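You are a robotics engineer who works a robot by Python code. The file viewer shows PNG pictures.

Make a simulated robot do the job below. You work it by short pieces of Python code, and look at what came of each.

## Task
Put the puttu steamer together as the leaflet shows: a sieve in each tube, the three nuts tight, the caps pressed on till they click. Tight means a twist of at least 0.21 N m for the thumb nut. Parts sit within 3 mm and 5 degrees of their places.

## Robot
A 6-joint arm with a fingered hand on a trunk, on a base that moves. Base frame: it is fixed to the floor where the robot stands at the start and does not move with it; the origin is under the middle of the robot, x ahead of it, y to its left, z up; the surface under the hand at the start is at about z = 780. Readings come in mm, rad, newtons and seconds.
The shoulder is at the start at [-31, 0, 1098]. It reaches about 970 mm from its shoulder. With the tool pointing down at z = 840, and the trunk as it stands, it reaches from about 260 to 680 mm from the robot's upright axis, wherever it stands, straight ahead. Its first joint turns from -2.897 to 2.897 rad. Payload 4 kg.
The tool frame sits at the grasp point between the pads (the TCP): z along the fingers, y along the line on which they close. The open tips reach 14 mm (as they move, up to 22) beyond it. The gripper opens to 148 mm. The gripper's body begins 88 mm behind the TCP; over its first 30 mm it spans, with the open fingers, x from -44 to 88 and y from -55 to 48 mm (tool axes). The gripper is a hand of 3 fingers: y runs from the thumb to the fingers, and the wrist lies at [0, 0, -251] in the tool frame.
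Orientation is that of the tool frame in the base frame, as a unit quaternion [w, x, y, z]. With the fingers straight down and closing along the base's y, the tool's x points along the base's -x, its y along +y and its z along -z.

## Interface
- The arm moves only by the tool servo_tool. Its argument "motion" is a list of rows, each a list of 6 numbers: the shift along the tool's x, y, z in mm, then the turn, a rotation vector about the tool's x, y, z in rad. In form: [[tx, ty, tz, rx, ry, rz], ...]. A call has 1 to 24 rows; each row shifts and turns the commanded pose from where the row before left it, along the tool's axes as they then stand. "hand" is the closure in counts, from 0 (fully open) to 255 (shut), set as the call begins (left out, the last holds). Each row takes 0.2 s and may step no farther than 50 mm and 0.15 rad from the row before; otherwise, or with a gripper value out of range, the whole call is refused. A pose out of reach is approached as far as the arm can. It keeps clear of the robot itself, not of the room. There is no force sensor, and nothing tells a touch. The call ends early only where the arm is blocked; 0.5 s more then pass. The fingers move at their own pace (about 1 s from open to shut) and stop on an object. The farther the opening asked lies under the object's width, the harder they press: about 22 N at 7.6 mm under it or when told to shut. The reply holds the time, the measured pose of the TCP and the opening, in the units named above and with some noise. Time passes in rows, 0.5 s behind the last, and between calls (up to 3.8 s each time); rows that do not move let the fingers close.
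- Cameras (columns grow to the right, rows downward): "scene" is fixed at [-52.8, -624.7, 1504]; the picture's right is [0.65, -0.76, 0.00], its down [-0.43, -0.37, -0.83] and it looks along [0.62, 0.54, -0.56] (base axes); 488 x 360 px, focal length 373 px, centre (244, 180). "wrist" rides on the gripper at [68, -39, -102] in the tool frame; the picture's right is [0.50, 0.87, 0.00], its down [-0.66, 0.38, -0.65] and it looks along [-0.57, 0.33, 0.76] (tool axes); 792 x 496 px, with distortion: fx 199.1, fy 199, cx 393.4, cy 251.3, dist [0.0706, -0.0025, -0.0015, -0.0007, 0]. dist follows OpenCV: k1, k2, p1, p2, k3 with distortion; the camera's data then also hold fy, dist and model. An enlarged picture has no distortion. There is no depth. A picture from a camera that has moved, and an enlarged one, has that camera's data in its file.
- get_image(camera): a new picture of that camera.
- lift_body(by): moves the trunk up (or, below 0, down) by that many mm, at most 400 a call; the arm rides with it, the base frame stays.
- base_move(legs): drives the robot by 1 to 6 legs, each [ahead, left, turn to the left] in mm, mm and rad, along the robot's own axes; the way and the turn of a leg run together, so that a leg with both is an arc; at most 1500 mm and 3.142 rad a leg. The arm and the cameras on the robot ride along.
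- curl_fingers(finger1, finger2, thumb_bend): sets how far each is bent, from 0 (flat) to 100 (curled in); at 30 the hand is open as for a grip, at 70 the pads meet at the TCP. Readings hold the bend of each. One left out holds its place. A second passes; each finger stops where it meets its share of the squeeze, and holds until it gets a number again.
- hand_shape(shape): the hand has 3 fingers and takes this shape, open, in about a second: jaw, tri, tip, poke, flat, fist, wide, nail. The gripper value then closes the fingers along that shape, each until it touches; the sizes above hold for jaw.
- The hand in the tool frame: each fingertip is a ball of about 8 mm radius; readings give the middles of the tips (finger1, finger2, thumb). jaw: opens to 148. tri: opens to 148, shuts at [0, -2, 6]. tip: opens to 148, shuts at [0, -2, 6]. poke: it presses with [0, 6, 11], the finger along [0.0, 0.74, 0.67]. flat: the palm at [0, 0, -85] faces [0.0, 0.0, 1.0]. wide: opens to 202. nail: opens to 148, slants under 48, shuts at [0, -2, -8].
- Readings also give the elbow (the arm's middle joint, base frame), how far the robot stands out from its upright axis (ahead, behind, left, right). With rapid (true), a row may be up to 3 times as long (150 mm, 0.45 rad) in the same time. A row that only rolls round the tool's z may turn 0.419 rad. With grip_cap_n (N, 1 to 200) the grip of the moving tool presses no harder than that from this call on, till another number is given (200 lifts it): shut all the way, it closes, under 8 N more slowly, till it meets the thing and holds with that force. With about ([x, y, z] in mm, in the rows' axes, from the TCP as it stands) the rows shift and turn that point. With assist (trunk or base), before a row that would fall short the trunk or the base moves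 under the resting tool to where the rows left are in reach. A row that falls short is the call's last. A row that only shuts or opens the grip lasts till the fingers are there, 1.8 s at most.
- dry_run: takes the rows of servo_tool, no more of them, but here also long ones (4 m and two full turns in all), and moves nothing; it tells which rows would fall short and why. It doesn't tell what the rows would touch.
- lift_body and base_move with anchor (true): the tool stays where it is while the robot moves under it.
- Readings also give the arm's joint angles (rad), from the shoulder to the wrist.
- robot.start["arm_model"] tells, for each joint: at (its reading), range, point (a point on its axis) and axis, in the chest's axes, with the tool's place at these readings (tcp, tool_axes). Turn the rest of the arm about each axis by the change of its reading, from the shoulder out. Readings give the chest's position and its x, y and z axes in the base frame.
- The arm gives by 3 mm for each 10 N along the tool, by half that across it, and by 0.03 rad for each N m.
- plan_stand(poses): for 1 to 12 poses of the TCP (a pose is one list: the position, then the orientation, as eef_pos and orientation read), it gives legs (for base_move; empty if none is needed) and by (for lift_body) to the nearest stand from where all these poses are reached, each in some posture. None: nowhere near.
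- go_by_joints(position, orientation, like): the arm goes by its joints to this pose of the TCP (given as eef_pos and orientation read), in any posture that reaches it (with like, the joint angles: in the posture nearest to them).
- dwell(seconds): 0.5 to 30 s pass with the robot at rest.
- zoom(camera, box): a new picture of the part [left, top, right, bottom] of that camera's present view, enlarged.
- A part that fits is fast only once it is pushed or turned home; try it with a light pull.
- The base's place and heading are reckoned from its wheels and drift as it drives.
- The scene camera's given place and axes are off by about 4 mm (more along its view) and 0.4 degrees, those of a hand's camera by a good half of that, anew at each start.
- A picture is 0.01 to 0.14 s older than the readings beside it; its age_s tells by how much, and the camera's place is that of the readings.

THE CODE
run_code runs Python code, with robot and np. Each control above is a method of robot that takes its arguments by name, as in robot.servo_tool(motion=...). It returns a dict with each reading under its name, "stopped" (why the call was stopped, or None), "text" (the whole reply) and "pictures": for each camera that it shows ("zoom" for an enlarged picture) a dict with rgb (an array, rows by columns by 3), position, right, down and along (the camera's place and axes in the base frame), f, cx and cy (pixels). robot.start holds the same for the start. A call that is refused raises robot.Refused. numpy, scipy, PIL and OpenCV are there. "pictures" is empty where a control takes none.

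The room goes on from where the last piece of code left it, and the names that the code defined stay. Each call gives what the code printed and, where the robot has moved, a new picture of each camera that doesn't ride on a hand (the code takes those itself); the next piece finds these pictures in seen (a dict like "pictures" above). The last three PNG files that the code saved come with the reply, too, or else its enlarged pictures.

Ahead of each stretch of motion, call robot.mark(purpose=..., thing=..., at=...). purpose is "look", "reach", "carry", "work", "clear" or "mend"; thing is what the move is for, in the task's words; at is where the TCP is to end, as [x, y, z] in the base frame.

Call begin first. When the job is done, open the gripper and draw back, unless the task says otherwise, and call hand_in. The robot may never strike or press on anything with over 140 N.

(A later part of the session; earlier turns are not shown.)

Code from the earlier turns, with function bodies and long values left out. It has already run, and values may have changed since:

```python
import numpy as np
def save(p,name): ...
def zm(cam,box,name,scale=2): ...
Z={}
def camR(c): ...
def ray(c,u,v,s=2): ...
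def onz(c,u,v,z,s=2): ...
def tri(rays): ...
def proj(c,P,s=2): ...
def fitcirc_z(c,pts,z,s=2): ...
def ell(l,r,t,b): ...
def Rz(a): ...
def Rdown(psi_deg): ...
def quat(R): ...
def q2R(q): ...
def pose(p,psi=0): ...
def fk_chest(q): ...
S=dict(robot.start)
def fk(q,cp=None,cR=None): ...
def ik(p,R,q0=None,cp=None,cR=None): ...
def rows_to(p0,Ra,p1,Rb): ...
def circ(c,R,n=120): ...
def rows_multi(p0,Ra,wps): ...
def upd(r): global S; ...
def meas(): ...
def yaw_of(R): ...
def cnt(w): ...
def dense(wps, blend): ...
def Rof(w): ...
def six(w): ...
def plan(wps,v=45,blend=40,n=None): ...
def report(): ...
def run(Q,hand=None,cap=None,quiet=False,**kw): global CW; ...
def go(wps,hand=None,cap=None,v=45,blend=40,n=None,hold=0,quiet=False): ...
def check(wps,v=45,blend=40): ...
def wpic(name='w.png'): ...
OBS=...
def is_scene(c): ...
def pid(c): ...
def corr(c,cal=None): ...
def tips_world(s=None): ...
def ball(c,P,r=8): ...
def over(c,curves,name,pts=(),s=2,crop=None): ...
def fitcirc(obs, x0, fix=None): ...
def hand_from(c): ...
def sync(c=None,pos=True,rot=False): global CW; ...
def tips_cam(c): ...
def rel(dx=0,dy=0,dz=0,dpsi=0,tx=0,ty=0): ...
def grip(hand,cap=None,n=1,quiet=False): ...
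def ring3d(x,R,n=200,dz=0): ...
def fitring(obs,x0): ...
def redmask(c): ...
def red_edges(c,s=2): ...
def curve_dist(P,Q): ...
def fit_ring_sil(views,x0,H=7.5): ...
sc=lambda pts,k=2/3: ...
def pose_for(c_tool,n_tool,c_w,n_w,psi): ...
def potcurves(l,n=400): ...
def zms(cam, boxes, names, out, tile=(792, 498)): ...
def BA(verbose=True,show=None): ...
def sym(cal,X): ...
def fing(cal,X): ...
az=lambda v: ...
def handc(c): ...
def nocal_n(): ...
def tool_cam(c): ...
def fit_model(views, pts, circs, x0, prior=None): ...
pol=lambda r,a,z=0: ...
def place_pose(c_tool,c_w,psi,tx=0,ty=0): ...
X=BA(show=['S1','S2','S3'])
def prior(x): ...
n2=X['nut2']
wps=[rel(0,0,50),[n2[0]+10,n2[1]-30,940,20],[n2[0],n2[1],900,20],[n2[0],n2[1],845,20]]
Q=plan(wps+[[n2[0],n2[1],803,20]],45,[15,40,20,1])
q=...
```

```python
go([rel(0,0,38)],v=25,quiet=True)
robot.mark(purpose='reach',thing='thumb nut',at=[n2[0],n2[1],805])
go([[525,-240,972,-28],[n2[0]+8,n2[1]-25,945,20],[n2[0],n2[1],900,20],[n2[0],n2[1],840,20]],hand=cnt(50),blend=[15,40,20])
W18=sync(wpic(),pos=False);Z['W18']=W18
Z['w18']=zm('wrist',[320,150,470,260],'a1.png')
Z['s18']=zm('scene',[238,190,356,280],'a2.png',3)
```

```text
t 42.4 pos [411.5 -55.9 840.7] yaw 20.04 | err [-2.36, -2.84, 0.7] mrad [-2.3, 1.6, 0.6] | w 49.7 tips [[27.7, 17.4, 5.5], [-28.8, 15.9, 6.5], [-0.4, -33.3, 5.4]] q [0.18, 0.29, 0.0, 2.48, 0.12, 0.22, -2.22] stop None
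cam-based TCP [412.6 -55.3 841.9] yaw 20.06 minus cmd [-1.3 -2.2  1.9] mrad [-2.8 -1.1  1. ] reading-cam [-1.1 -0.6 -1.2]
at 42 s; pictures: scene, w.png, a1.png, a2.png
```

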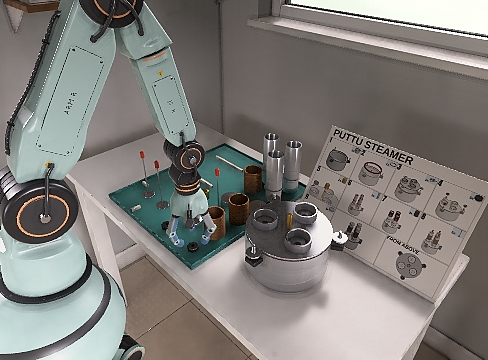

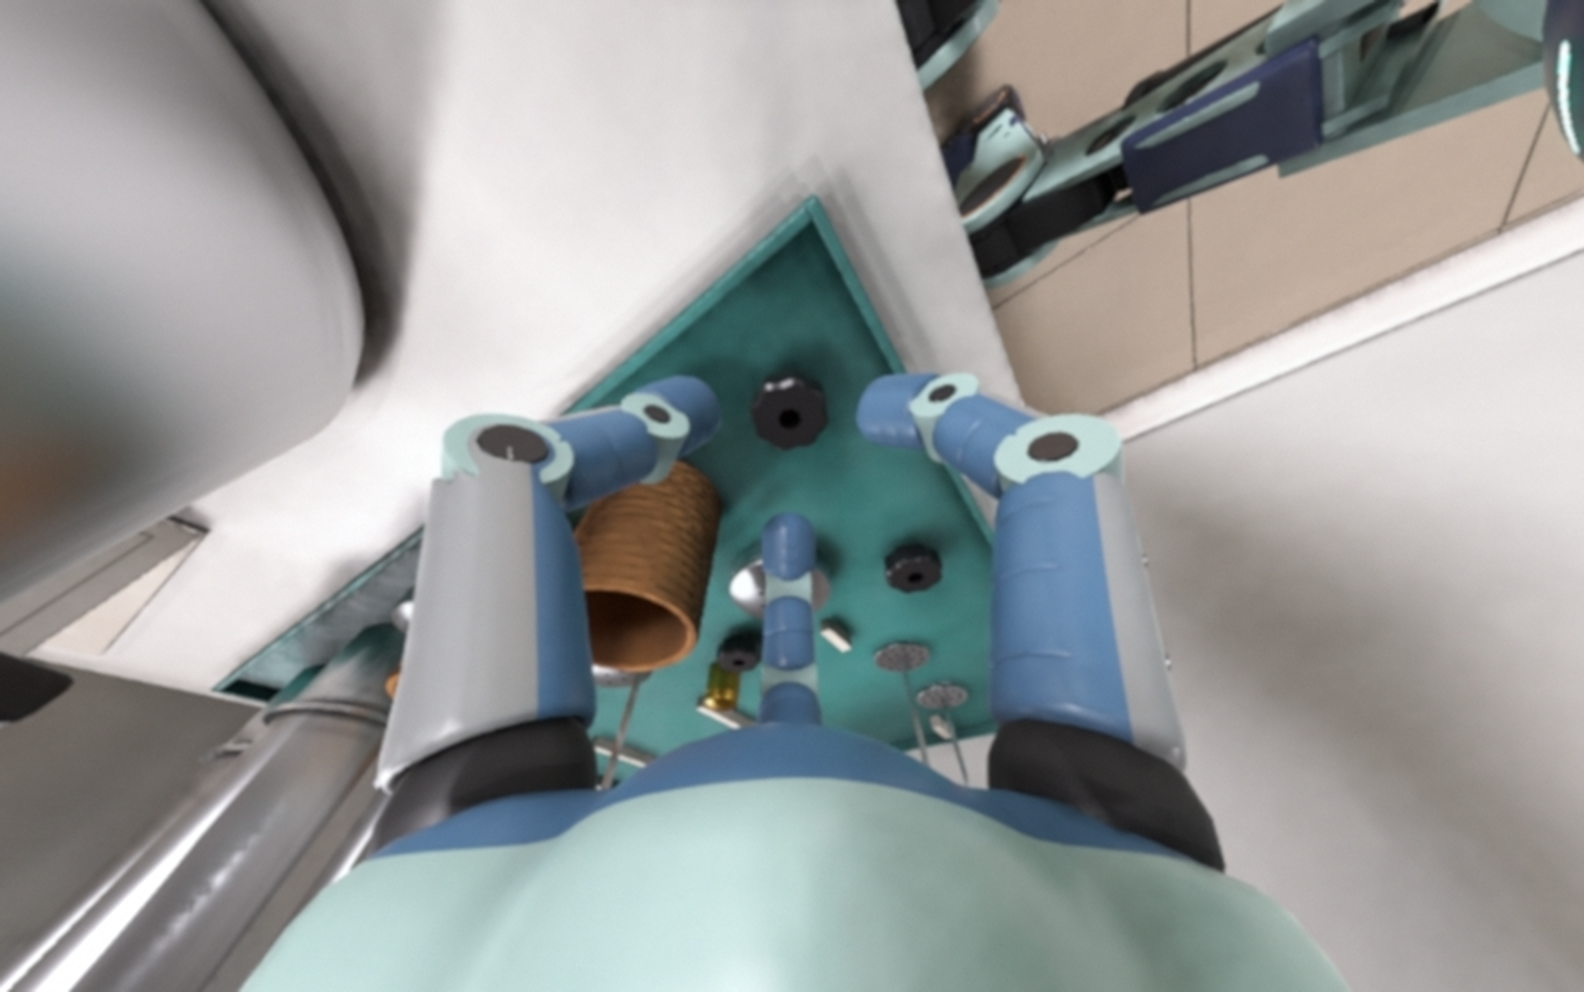

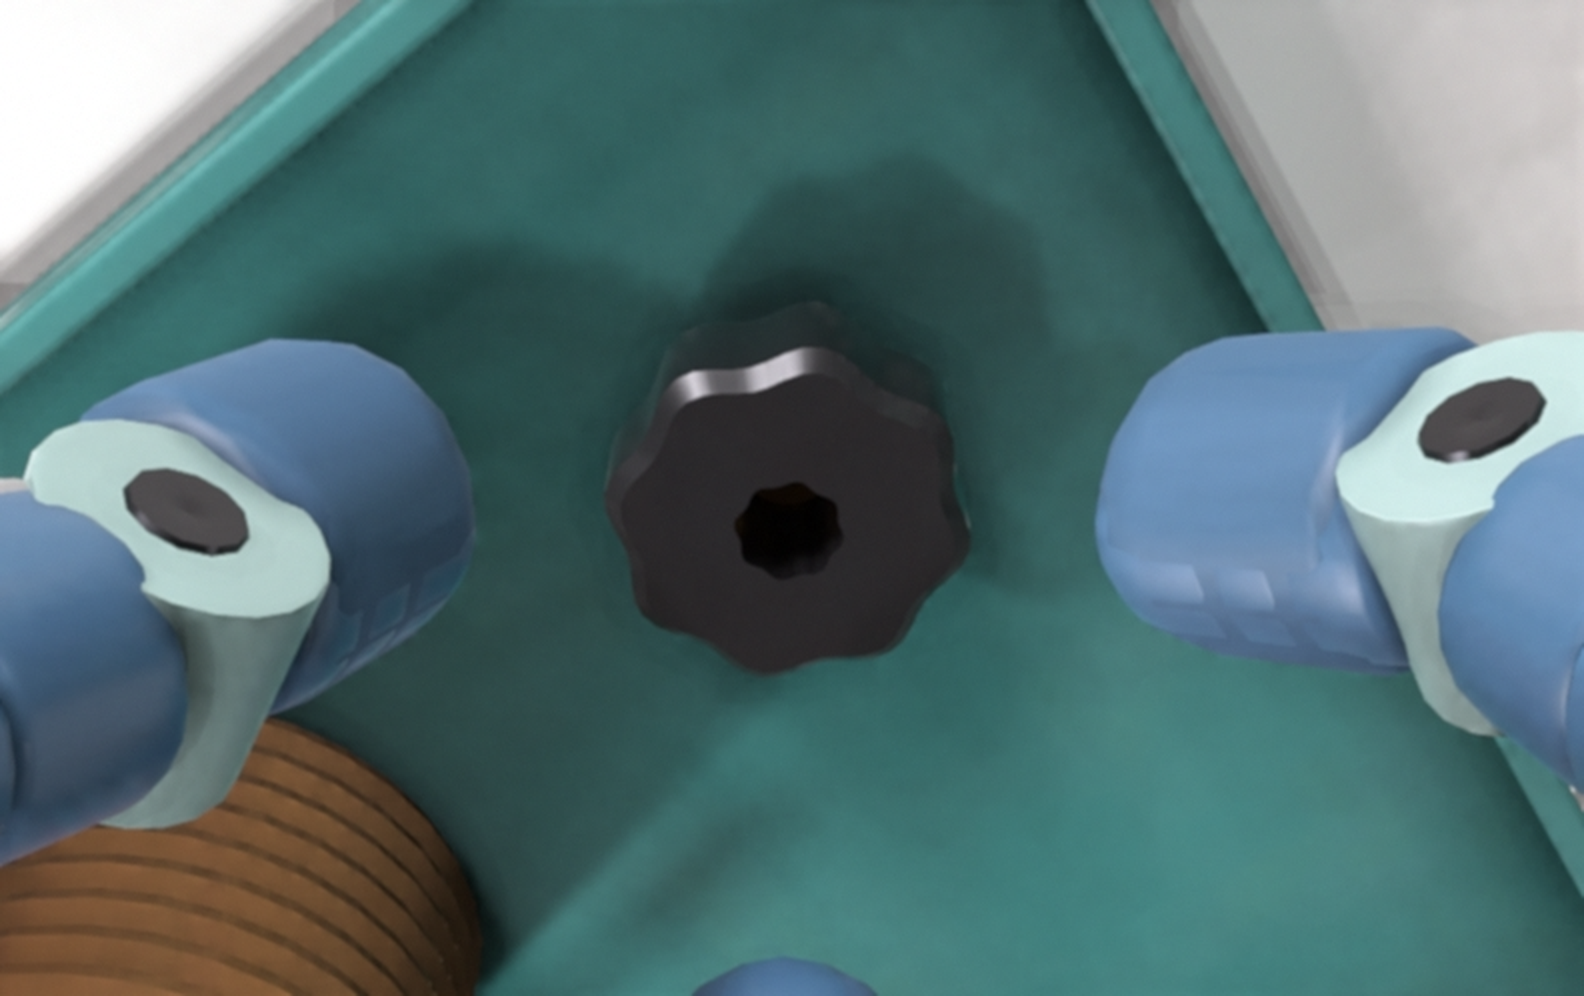

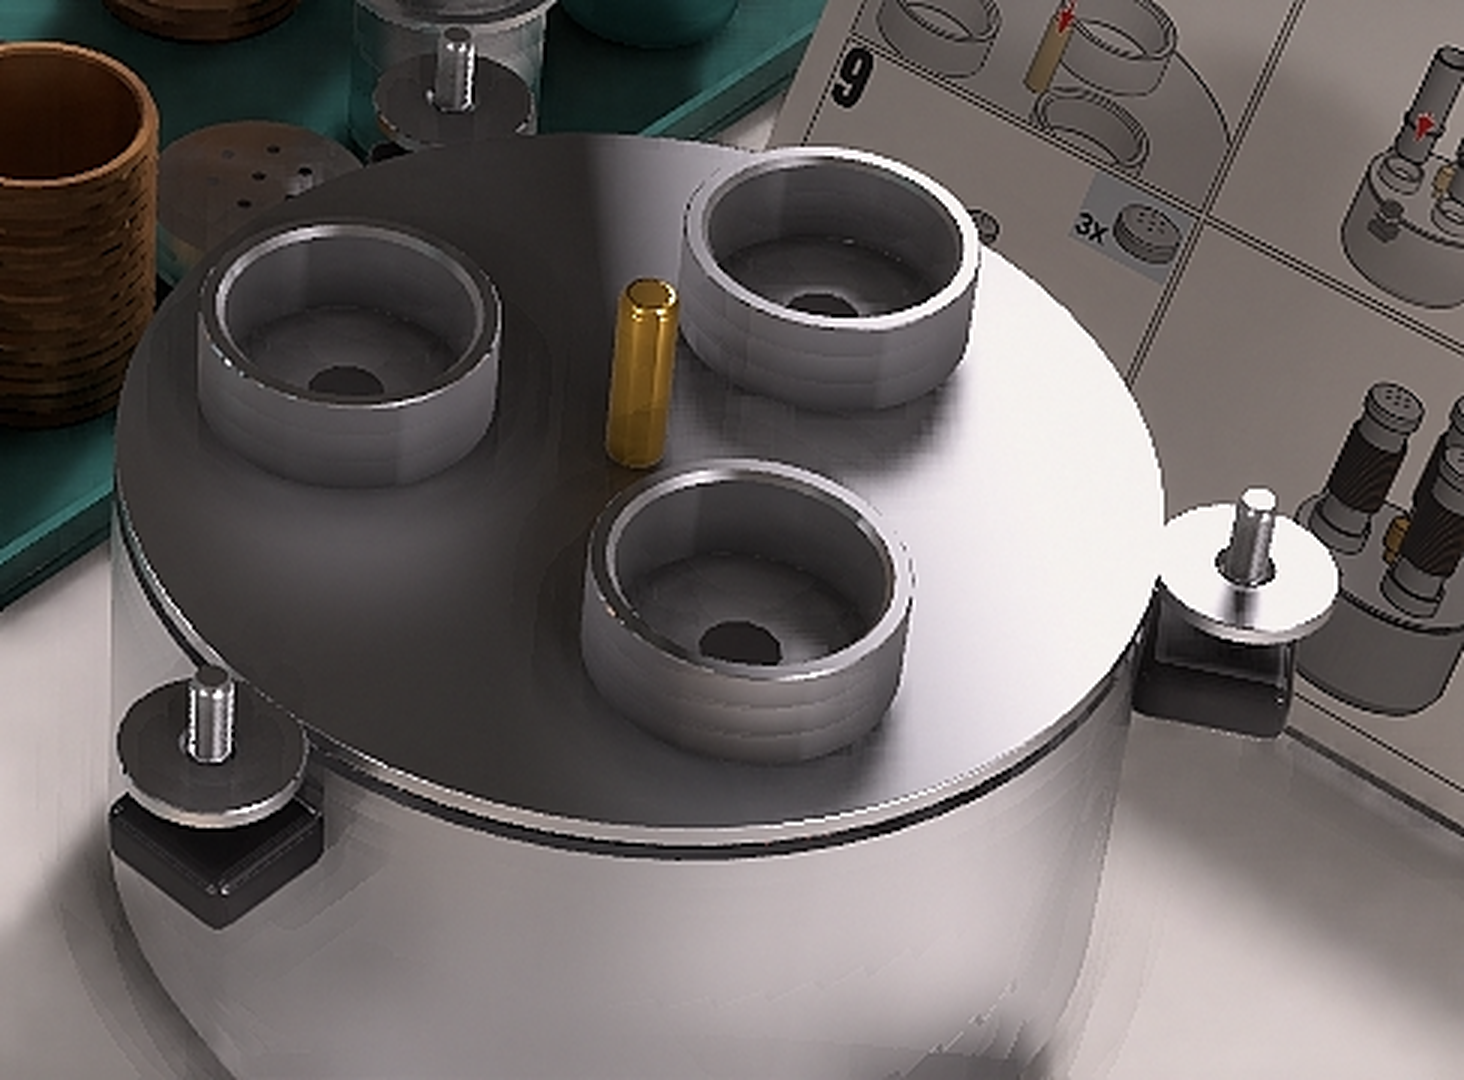

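```python
OBS['nut2'].append(('w18',789,531));OBS['nut1'].append(('W18',914,577));OBS['nut3'].append(('W18',739,657));OBS['svB_base'].append(('W18',902,656));OBS['svA_base'].append(('W18',941,695))
X=BA(show=['nut1','nut2','nut3','S1','S2','S3','svB_base'])
ph,Rh=handc(W18);c=corr(Z['w18'])
n2=X['nut2'];print(ph,n2-ph,[np.linalg.norm(onz(c,u,v,n2[2]-1.5)[:2]-n2[:2]) for u,v in[(969,535),(606,500),(768,674),(815,348),(630,555),(830,660)]],[np.linalg.norm(onz(c,u,v,n2[2])[:2]-n2[:2]) for u,v in[(734,527),(843,535)]])
P=onz(c,815,348,n2[2]-1.5)
for dz in (8,10,12,14): print(dz,proj(c,P-[0,0,dz]))
```

```text
w [-0.8  2.1  1.6 -0.8 -0.7  2.7] [0.3 0.6 1.  1.  1.3 1.3] 
s [ 2.2  0.6 -0.2  5.4  6.6 -6.4] [1.6 1.5 1.8 1.2 1.5 1.2] 
b [ 1.6  0.3 -0. ]
  n [ 269.7  185.  1255. ] [-0.1  0.2  0.1  0.2  1.7  1.2]
  n [ 362.2 -115.   944.3] [ 0.2 -0.  -0.4 -0.4 -0.5  0.4]
  n [ 410.6  185.7 1254.5] [ 0.1  0.3 -0.2 -0.3 -0.4  1. ]
  n [ 463.1 -260.5 1052.4] [ 0.3 -0.4  0.9  0.5 -0.7 -1. ]
  n [ 516.4  287.8 1086.8] [-0.8 -0.2 -0.7 -0.3 -1.5 -1. ]
  n [525.6 285.9 909.4] [ 0.5  0.7 -0.4  0.3  0.8 -1.1]
  n [ 620.1  -78.8 1132.3] [ 0.5  0.4  0.3 -0.2  1.   1.2]
  n [ 621.8 -205.9 1020.1] [ 0.2 -0.2 -0.2  0.2  0.2  0. ]
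  n [ 632.3 -201.6 1033.6] [-0.5 -0.   0.2 -0.1 -0.4 -0.2]
  n [698.9 245.3 974.4] [-0.1 -0.6  0.7 -0.   0.  -0.1]
svB_base [484.7 162.6 788.6] [0.6 0.5 1.1]
nut1 [423.9  66.4 803.3] [0.6 0.5 1.1]
nut2 [414.  -53.  803.3] [0.6 0.5 1.1]
nut3 [564.1  70.3 803.3] [0.6 0.5 1.1]
S1 [ 421.2 -253.5  923.1] [0.7 0.7 1.1]
S2 [ 592.  -375.   923.1] [0.7 0.7 1.1]
S3 [ 611.9 -166.3  923.1] [0.6 0.5 1.1]
big [('W18', 'nut3', [-0.8, 3.6])]
[412.4 -55.4 842.2] [  1.7   2.3 -38.9] [np.float64(15.743160511543497), np.float64(15.934977491399128), np.float64(15.759226937996925), np.float64(15.915450427563561), np.float64(14.37255149149114), np.float64(14.616359549155442)] [np.float64(4.78077867968432), np.float64(4.655532222354777)]
8 [[813.7 308.3]]
10 [[813.3 298.8]]
12 [[813.  289.5]]
14 [[812.7 280.5]]
at 42 s; pictures: none, as the robot has not moved
```

```python
go([rel(1.7,2.3,-15),rel(1.7,2.3,-37.7)],v=20,blend=8)
Z['w19']=zm('wrist',[330,185,462,275],'a1.png');sync(Z['w19'],pos=False)
grip(255)
robot.mark(purpose='carry',thing='thumb nut',at=[421,-253.5,940])
go([rel(0,0,30)],v=20)
Z['w20']=zm('wrist',[330,185,462,275],'a2.png');sync(Z['w20'],pos=False)
Z['s20']=zm('scene',[160,205,225,255],'a3.png')
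```

```text
t 43.5 pos [413.2 -52.2 803.5] yaw 20.04 | err [-2.36, -1.44, 1.2] mrad [-2.3, 1.6, 0.6] | w 49.7 tips [[27.7, 17.4, 5.5], [-28.8, 15.9, 6.5], [-0.4, -33.3, 5.4]] q [0.17, 0.41, 0.0, 2.47, 0.22, 0.11, -2.31] stop None
cam-based TCP [413.8 -50.8 802.9] yaw 19.94 minus cmd [-1.8 -0.   0.6] mrad [-2.9 -1.  -1. ] reading-cam [-0.6 -1.4  0.6]
t 44.8 pos [413.3 -52.2 803.5] yaw 20.04 | err [-2.26, -1.44, 1.2] mrad [-2.3, 1.6, 0.6] | w 26.9 tips [[18.1, 11.2, 5.8], [-18.1, 9.7, 6.7], [-0.4, -20.9, 5.7]] q [0.17, 0.41, 0.0, 2.47, 0.23, 0.11, -2.31] stop None
t 45.6 pos [415.7 -53.6 832.5] yaw 20.04 | err [0.14, -2.84, 0.2] mrad [-2.0, -0.3, 0.6] | w 24.7 tips [[17.1, 12.7, 6.2], [-17.7, 11.4, 4.6], [-1.2, -19.7, 5.8]] q [0.18, 0.32, 0.0, 2.47, 0.13, 0.2, -2.22] stop None
cam-based TCP [415.6 -52.8 832.6] yaw 19.95 minus cmd [-0.  -2.   0.3] mrad [-1.4 -0.9 -0.8] reading-cam [ 0.1 -0.8 -0.1]
at 46 s; pictures: scene, a1.png, a2.png, a3.png
```

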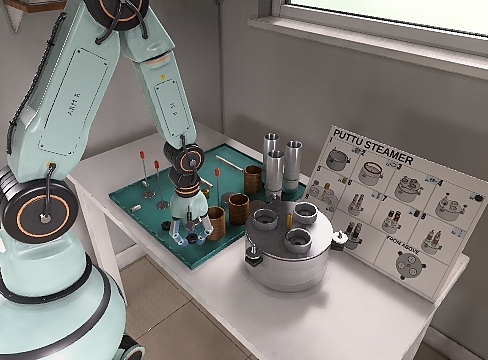

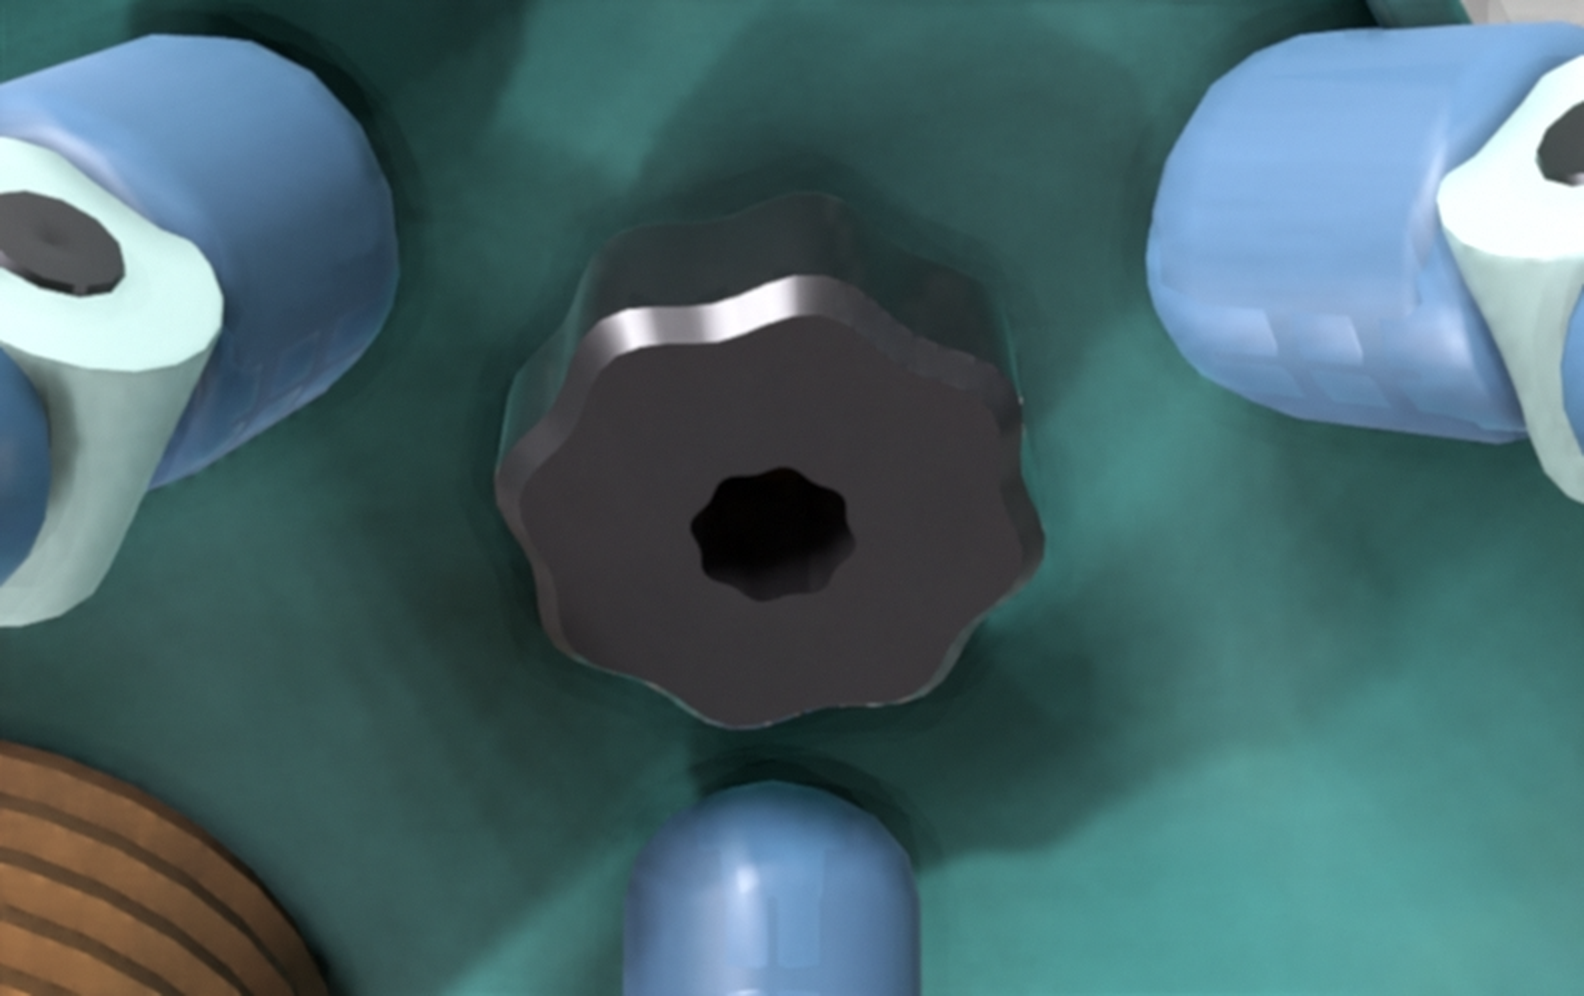

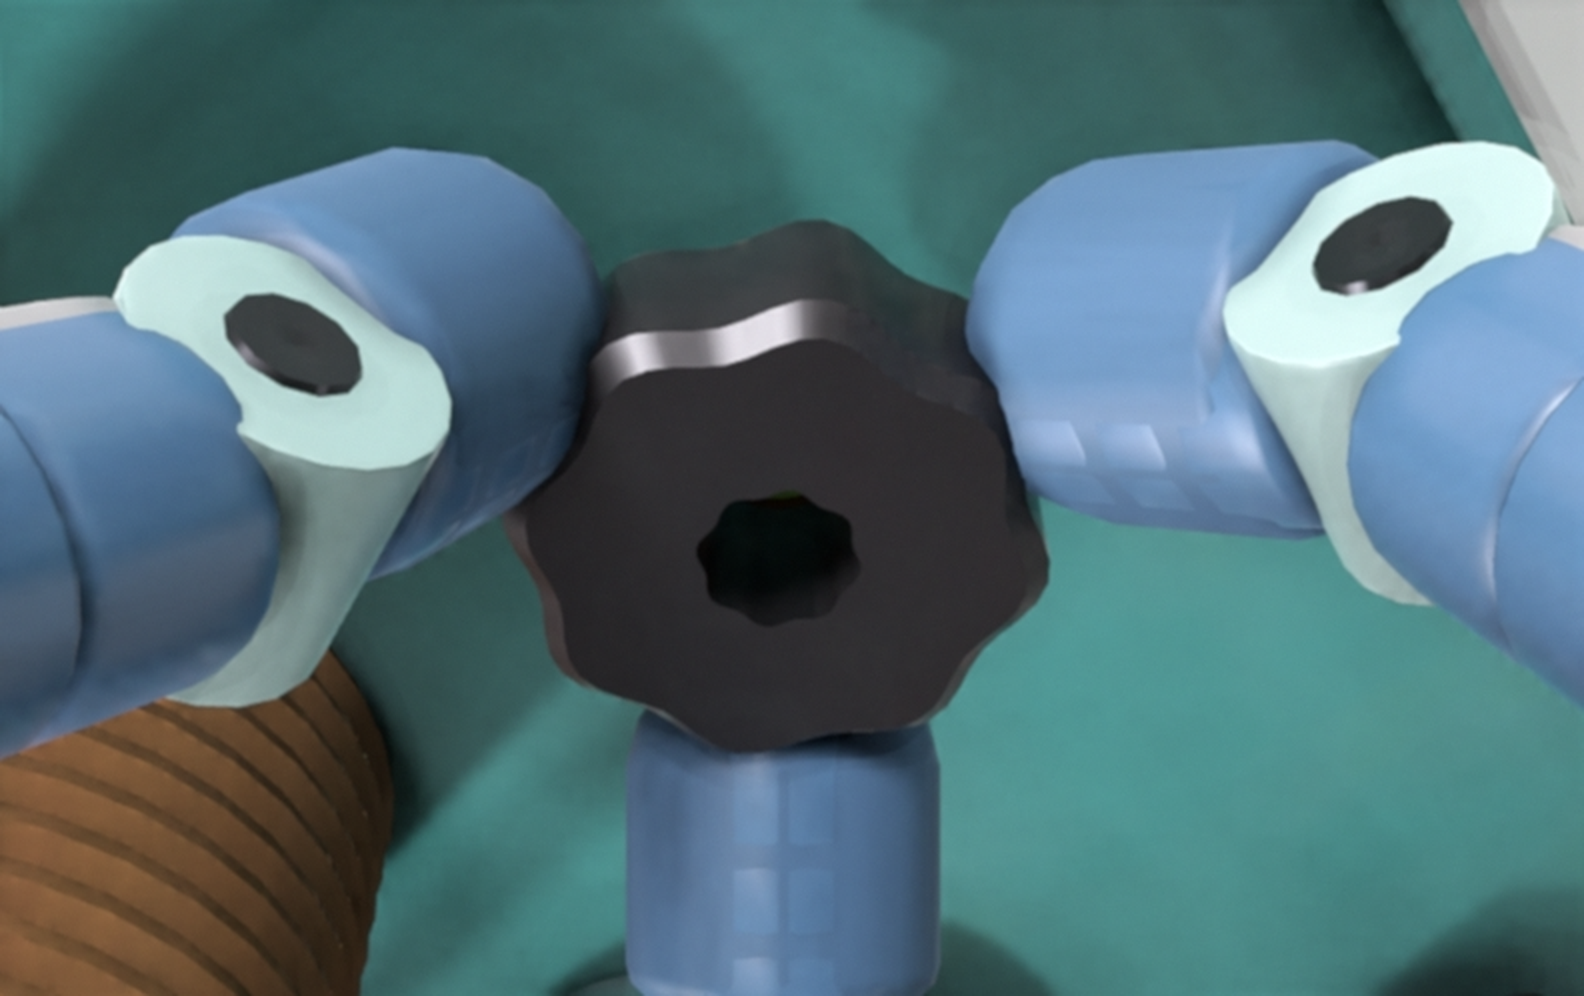

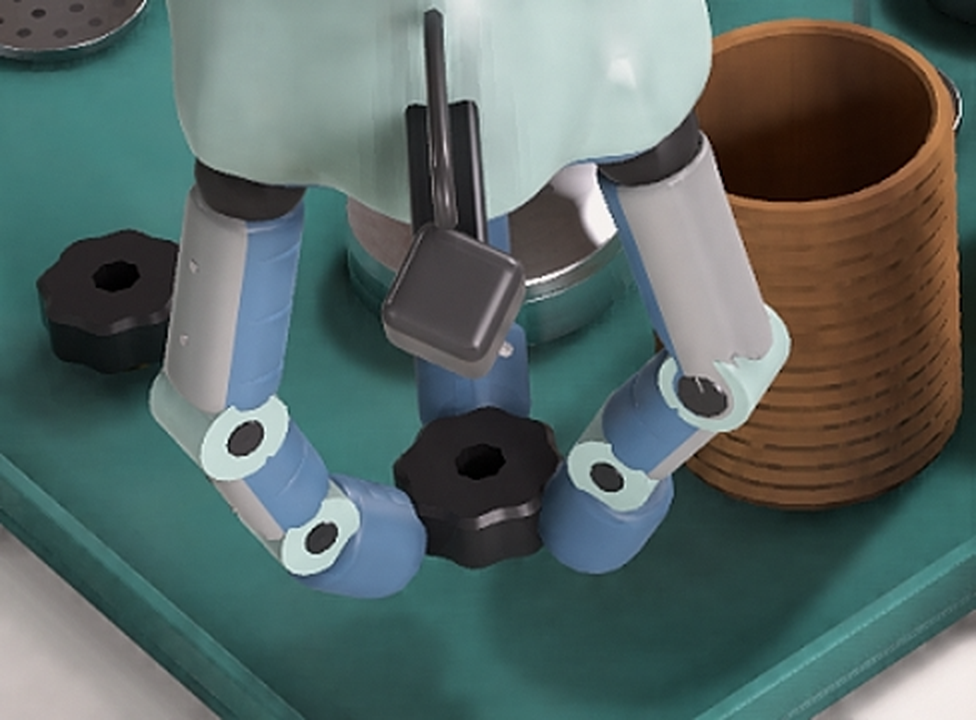

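```python
def nut_in_hand(c,hole,l,r):
    tc=tool_cam(c);o,d=ray(tc,*hole)
    def w(z): return np.linalg.norm(onz(tc,*l,z+1.5)-onz(tc,*r,z+1.5))-31.75
    from scipy.optimize import brentq
    z=brentq(w,-20,20);return onz(tc,*hole,z)
print(nut_in_hand(Z['w19'],(773,534),(497,490),(1044,540)))
nt=nut_in_hand(Z['w20'],(779,559),(503,518),(1049,565));print(nt)
S1=X['S1'];T3=place_pose(nt,[S1[0],S1[1],S1[2]+17+18],33);print(T3)
wps=[rel(0,0,75),[420,-150,965,30],np.r_[T3[:2],965,T3[3:]],T3]
check(wps,blend=[40,40,6])
go(wps,blend=[40,40,6])
Z['w21']=zm('wrist',[320,140,470,260],'a1.png');sync(Z['w21'],pos=False)
Z['s21']=zm('scene',[222,222,287,272],'a2.png')
```

```text
[ 0.8 -0.7  0.9]
[-0.1  0.2  0.2]
[ 421.3 -253.7  958.3   33.     0.     0. ]
8 rows
every row is in reach
t 47.7 pos [ 421.4 -255.7  959.1] yaw 33.10 | err [0.13, -1.99, 0.84] mrad [5.0, -2.7, 1.8] | w 25.4 tips [[17.2, 10.3, 5.8], [-16.3, 9.5, 4.7], [0.4, -20.4, 6.0]] q [0.73, 0.18, 0.0, 2.12, 0.16, 0.73, -2.99] stop None
cam-based TCP [ 422.1 -255.2  958.5] yaw 33.08 minus cmd [ 0.9 -1.5  0.2] mrad [ 5.6 -2.8  1.5] reading-cam [-0.7 -0.5  0.6]
at 48 s; pictures: scene, a1.png, a2.png
```

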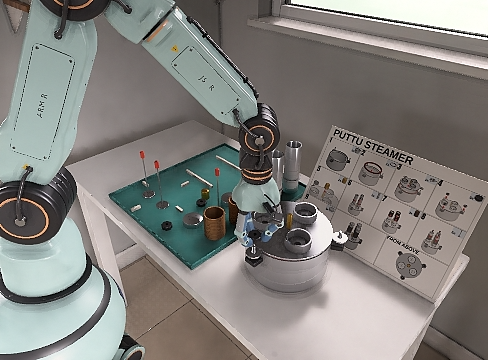

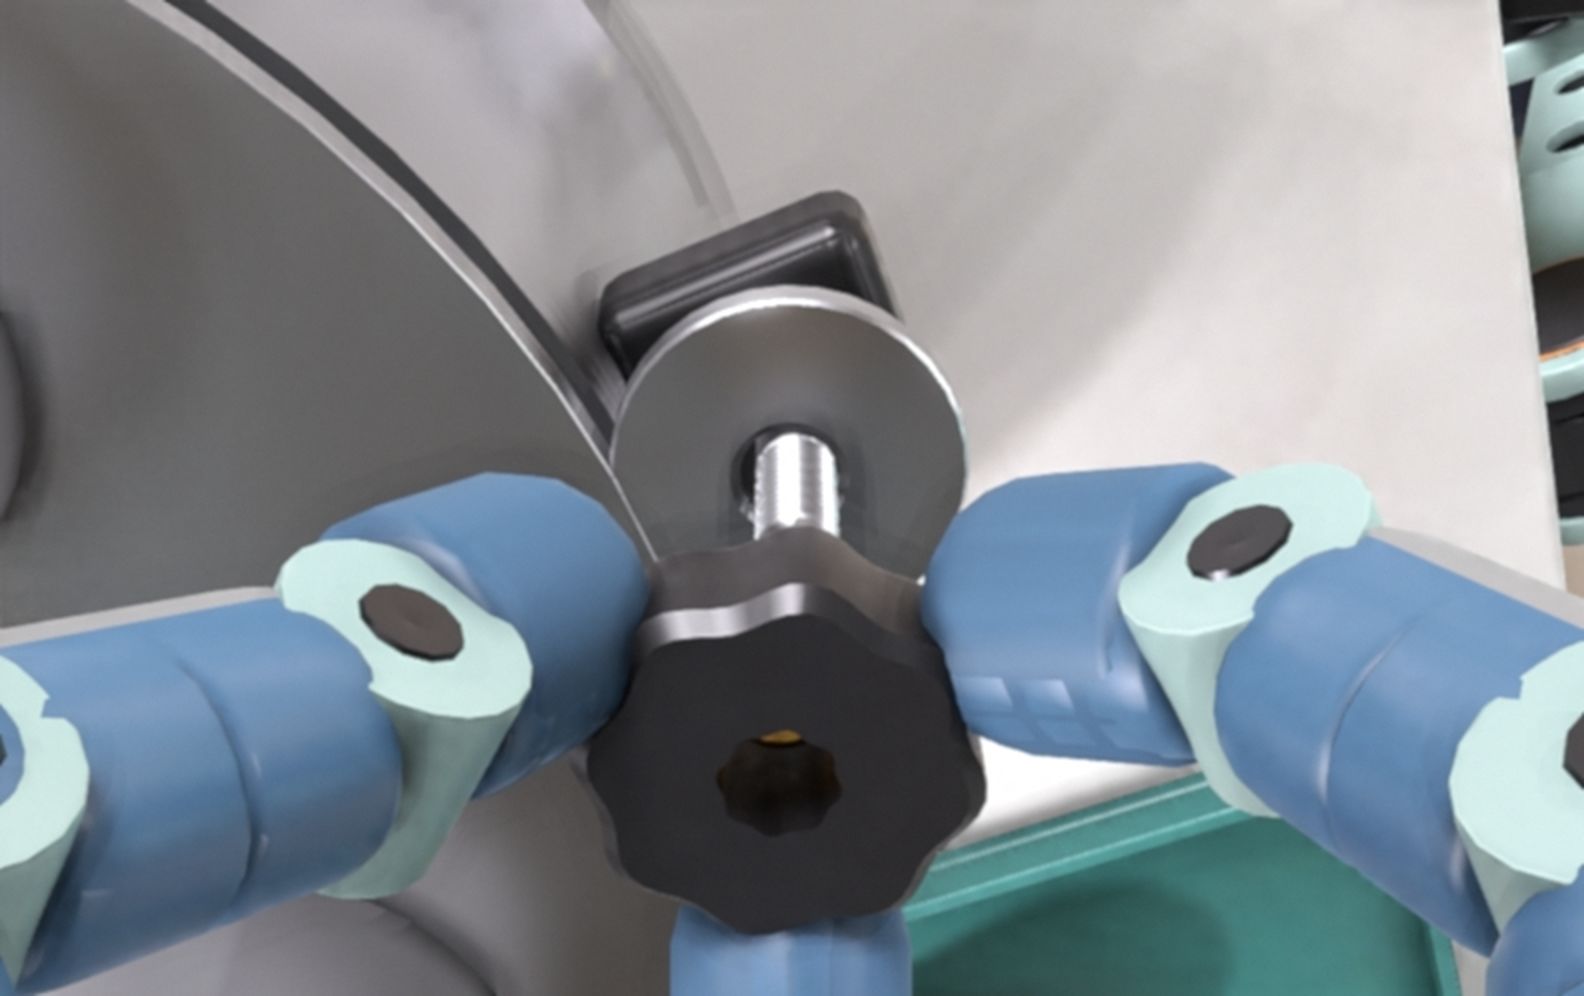

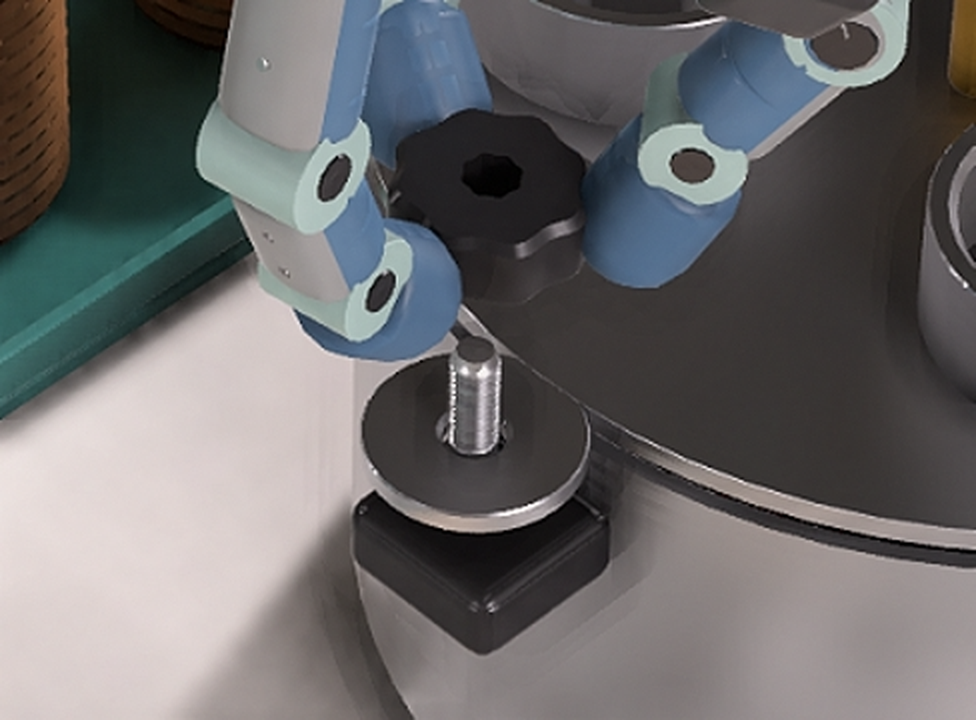

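```python
c=corr(Z['w21']);cs=corr(Z['s21'])
nt=nut_in_hand(Z['w21'],(779,785),(583,765),(986,785));ph,Rh=handc(Z['w21']);N=ph+Rh@nt;print(nt,N)
for z in (904.5,905.5,906.5):
    print(z,'stud base (wrist)',onz(c,795,473,z),'ear',fitcirc([(Z['w21'],[(611,470),(968,470),(790,301),(660,350),(920,355),(625,400),(955,405)])],[421,-253,z,18],fix={2:z})[0],'scene ear',fitcirc([(Z['s21'],[(361,430),(591,436),(476,515),(390,486),(560,492),(400,368)])],[421,-253,z,18],fix={2:z})[0])
print('nut scene',onz(cs,492,175,N[2]),'stud top scene',onz(cs,477,349,923.1),X['S1'])
print(tri([ray(c,779,785),ray(cs,492,175)]))
```

```text
[-2.4  0.5  3.9] [ 423.9 -253.4  954.6]
904.5 stud base (wrist) [ 421.7 -253.9  904.5] ear [ 422.5 -253.7  904.5   17.8] scene ear [ 422.4 -253.3  904.5   17.9]
905.5 stud base (wrist) [ 421.5 -254.4  905.5] ear [ 422.3 -254.2  905.5   17.7] scene ear [ 421.6 -253.9  905.5   17.9]
906.5 stud base (wrist) [ 421.3 -254.8  906.5] ear [ 422.1 -254.6  906.5   17.6] scene ear [ 420.8 -254.5  906.5   17.9]
nut scene [ 425.7 -252.1  954.6] stud top scene [ 421.2 -253.8  923.1] [ 421.2 -253.5  923.1]
(array([ 423. , -254.7,  957.5]), [0.52, 0.52])
at 48 s; pictures: none, as the robot has not moved
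```

```python
go([rel(-1.4,0.9,-6,-1),rel(-1.4,0.9,-16,-2)],v=8,blend=3)
Z['w22']=zm('wrist',[320,140,470,260],'a1.png');sync(Z['w22'],pos=False)
Z['s22']=zm('scene',[222,222,287,272],'a2.png')
```

```text
t 48.7 pos [ 419.8 -254.6  942.7] yaw 31.21 | err [-0.07, -1.79, 0.44] mrad [3.0, -3.3, 3.7] | w 25.3 tips [[17.2, 10.3, 5.8], [-16.3, 9.5, 4.7], [0.4, -20.4, 6.0]] q [0.72, 0.21, 0.0, 2.14, 0.17, 0.68, -2.96] stop None
cam-based TCP [ 420.2 -254.9  943. ] yaw 31.17 minus cmd [ 0.3 -2.1  0.8] mrad [ 3.8 -4.   3. ] reading-cam [-0.4  0.3 -0.3]
at 49 s; pictures: scene, a1.png, a2.png
```

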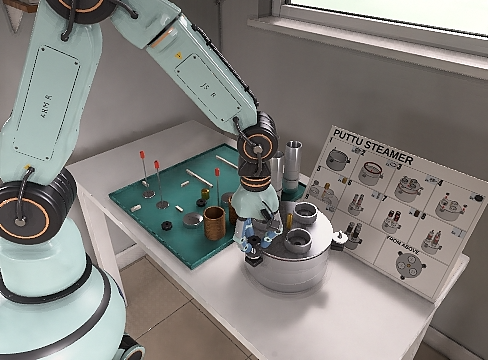

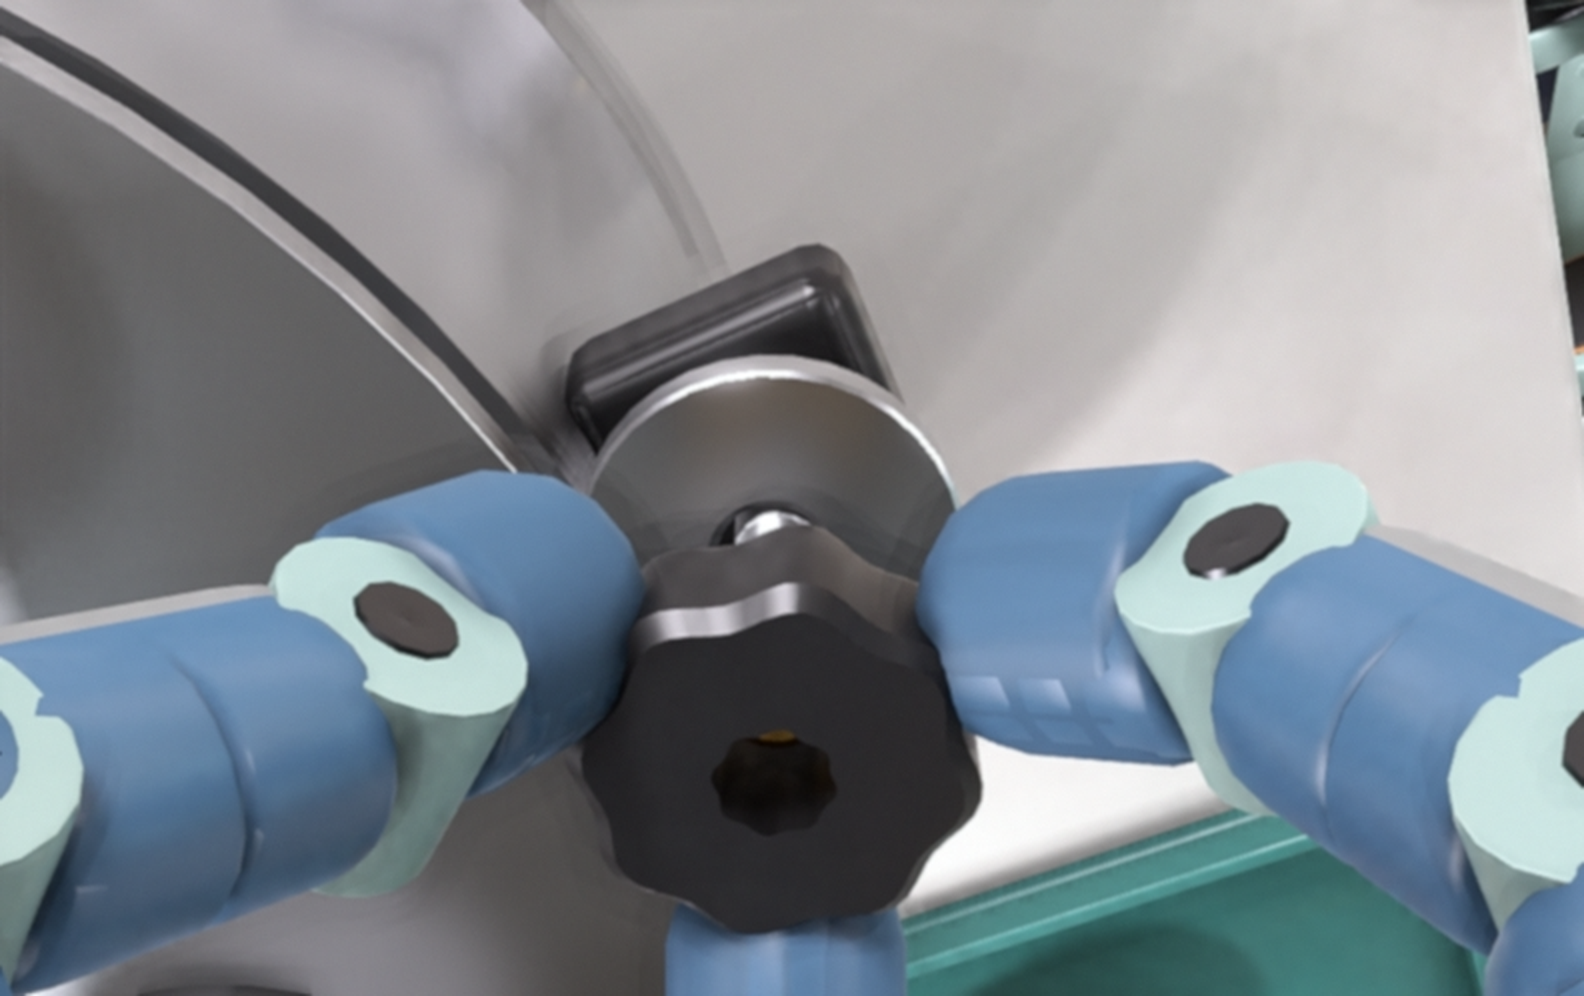

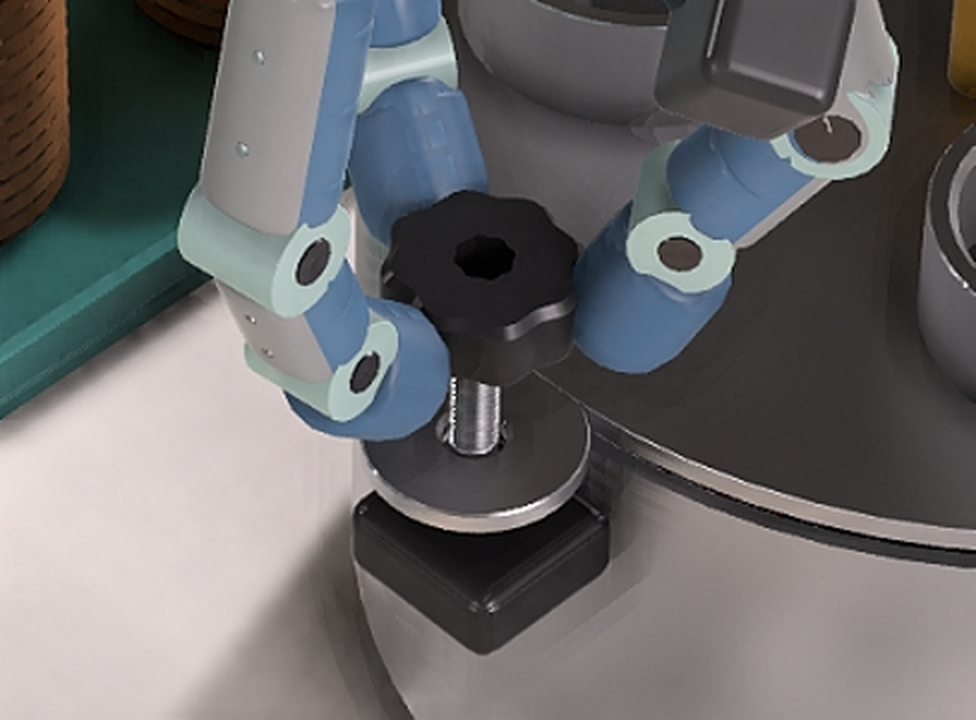

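```python
c=corr(Z['w22']);cs=corr(Z['s22']);ph,Rh=handc(Z['w22'])
zN=ph[2]-0.5
N=onz(c,774,785,zN);ear=fitcirc([(Z['w22'],[(595,485),(952,495),(770,373),(660,410),(890,418)])],[421,-253,905.5,17.7],fix={2:905.5,3:17.7})[0]
print('wrist: nut - stud',N[:2]-(ear[:2]+[-0.8,-0.2]),' scene:',(onz(cs,485,258,zN)-onz(cs,477,349,923.1))[:2])
```

```text
wrist: nut - stud [-0.4 -1.2]  scene: [ 0. -1.]
at 49 s; pictures: none, as the robot has not moved
```

```python
go([rel(0.2,1.0,-1.5),rel(0.2,1.0,-6)],v=2.5,blend=0.5)
Z['w23']=zm('wrist',[320,140,470,260],'a1.png');sync(Z['w23'],pos=False)
Z['s23']=zm('scene',[222,222,287,272],'a2.png')
```

```text
t 49.7 pos [ 419.4 -254.   935.9] yaw 31.21 | err [-0.67, -2.19, -0.36] mrad [3.0, -3.3, 3.7] | w 25.1 tips [[17.2, 10.3, 5.8], [-17.2, 9.2, 5.4], [0.4, -20.4, 6.0]] q [0.72, 0.22, 0.0, 2.15, 0.17, 0.66, -2.96] stop None
cam-based TCP [ 420.3 -253.3  936.1] yaw 31.19 minus cmd [ 0.2 -1.5 -0.2] mrad [ 1.5 -1.9  3.4] reading-cam [-0.9 -0.7 -0.2]
at 50 s; pictures: scene, a1.png, a2.png
```

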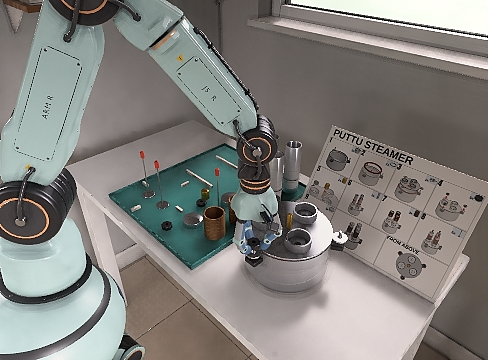

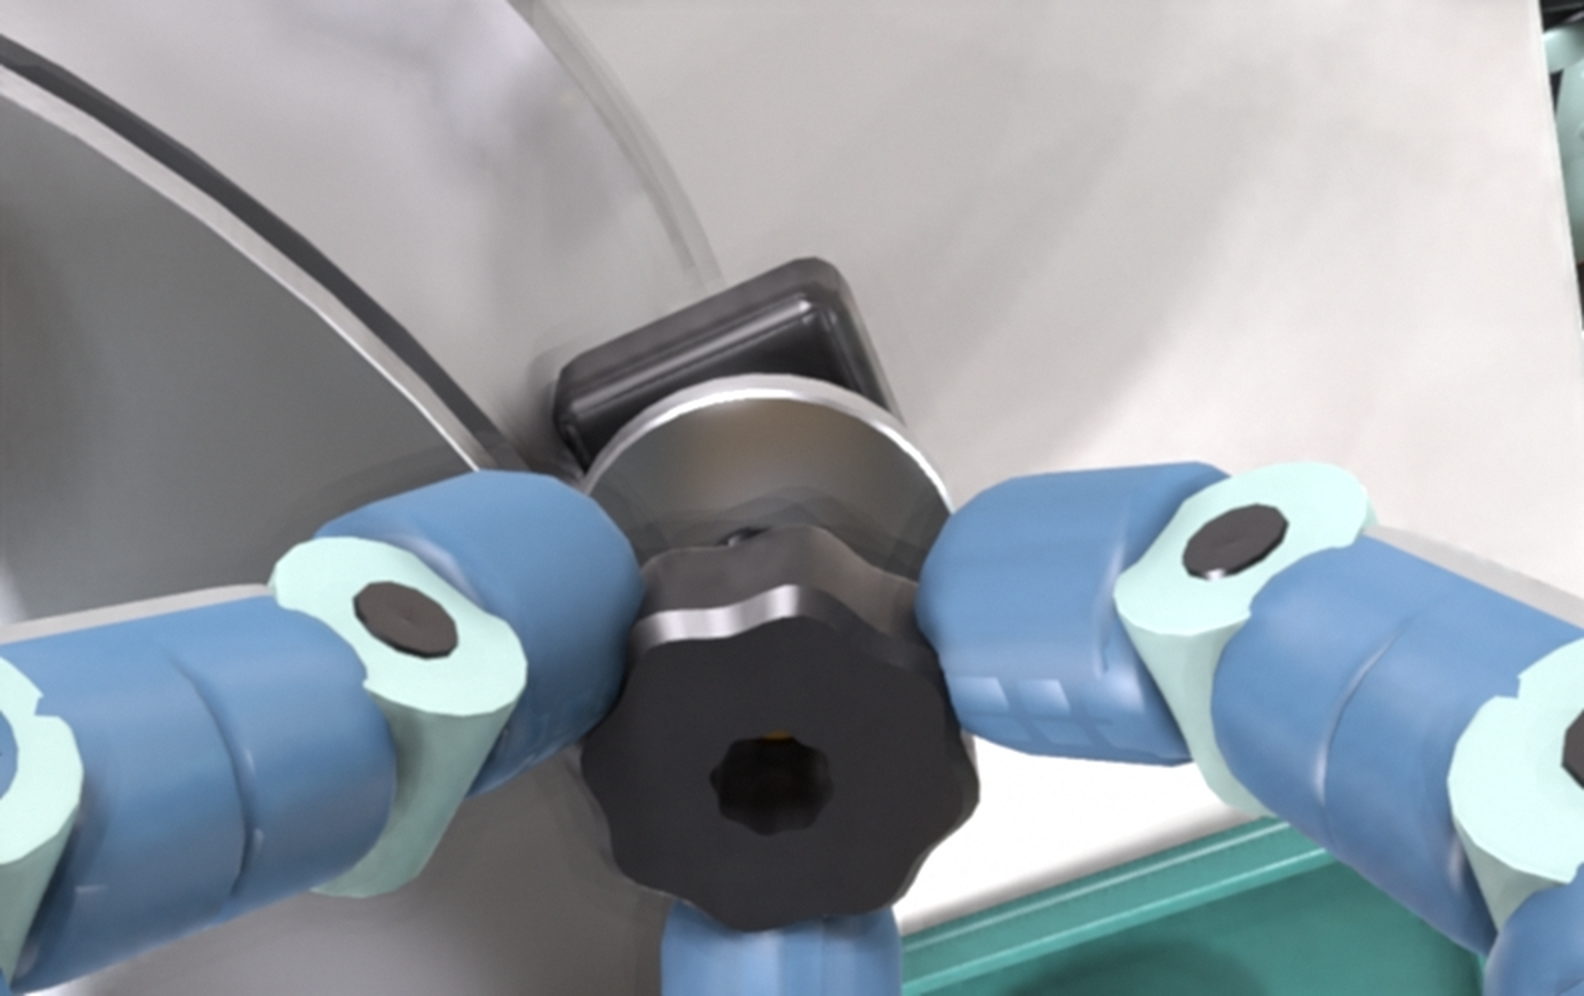

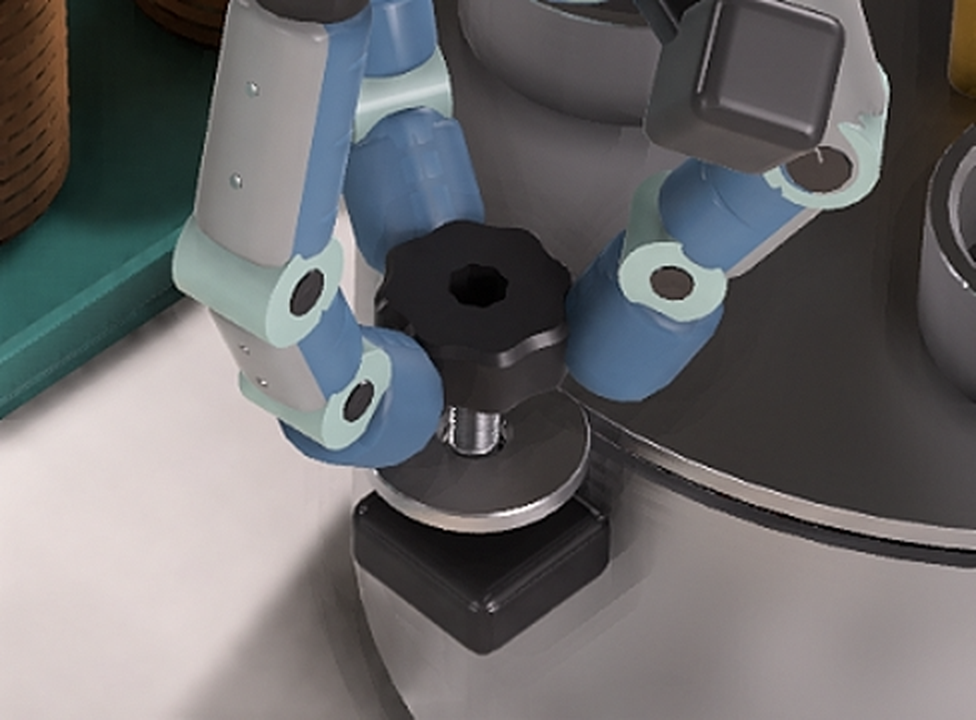

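```python
go([rel(0.4,0,-4)],v=2.5)
Z['w24']=zm('wrist',[320,140,470,260],'a1.png');sync(Z['w24'],pos=False)
Z['s24']=zm('scene',[222,222,287,272],'a2.png')
```

```text
t 50.4 pos [ 419.8 -253.6  933.3] yaw 31.21 | err [-0.67, -1.79, 1.04] mrad [3.0, -3.3, 3.7] | w 25.1 tips [[17.2, 10.3, 5.8], [-17.2, 9.2, 5.4], [0.4, -20.4, 6.0]] q [0.72, 0.23, 0.0, 2.15, 0.18, 0.65, -2.97] stop None
cam-based TCP [ 421.3 -252.5  933.2] yaw 31.16 minus cmd [ 0.8 -0.7  0.9] mrad [ 2.9 -4.8  2.8] reading-cam [-1.5 -1.1  0.1]
at 50 s; pictures: scene, a1.png, a2.png
```

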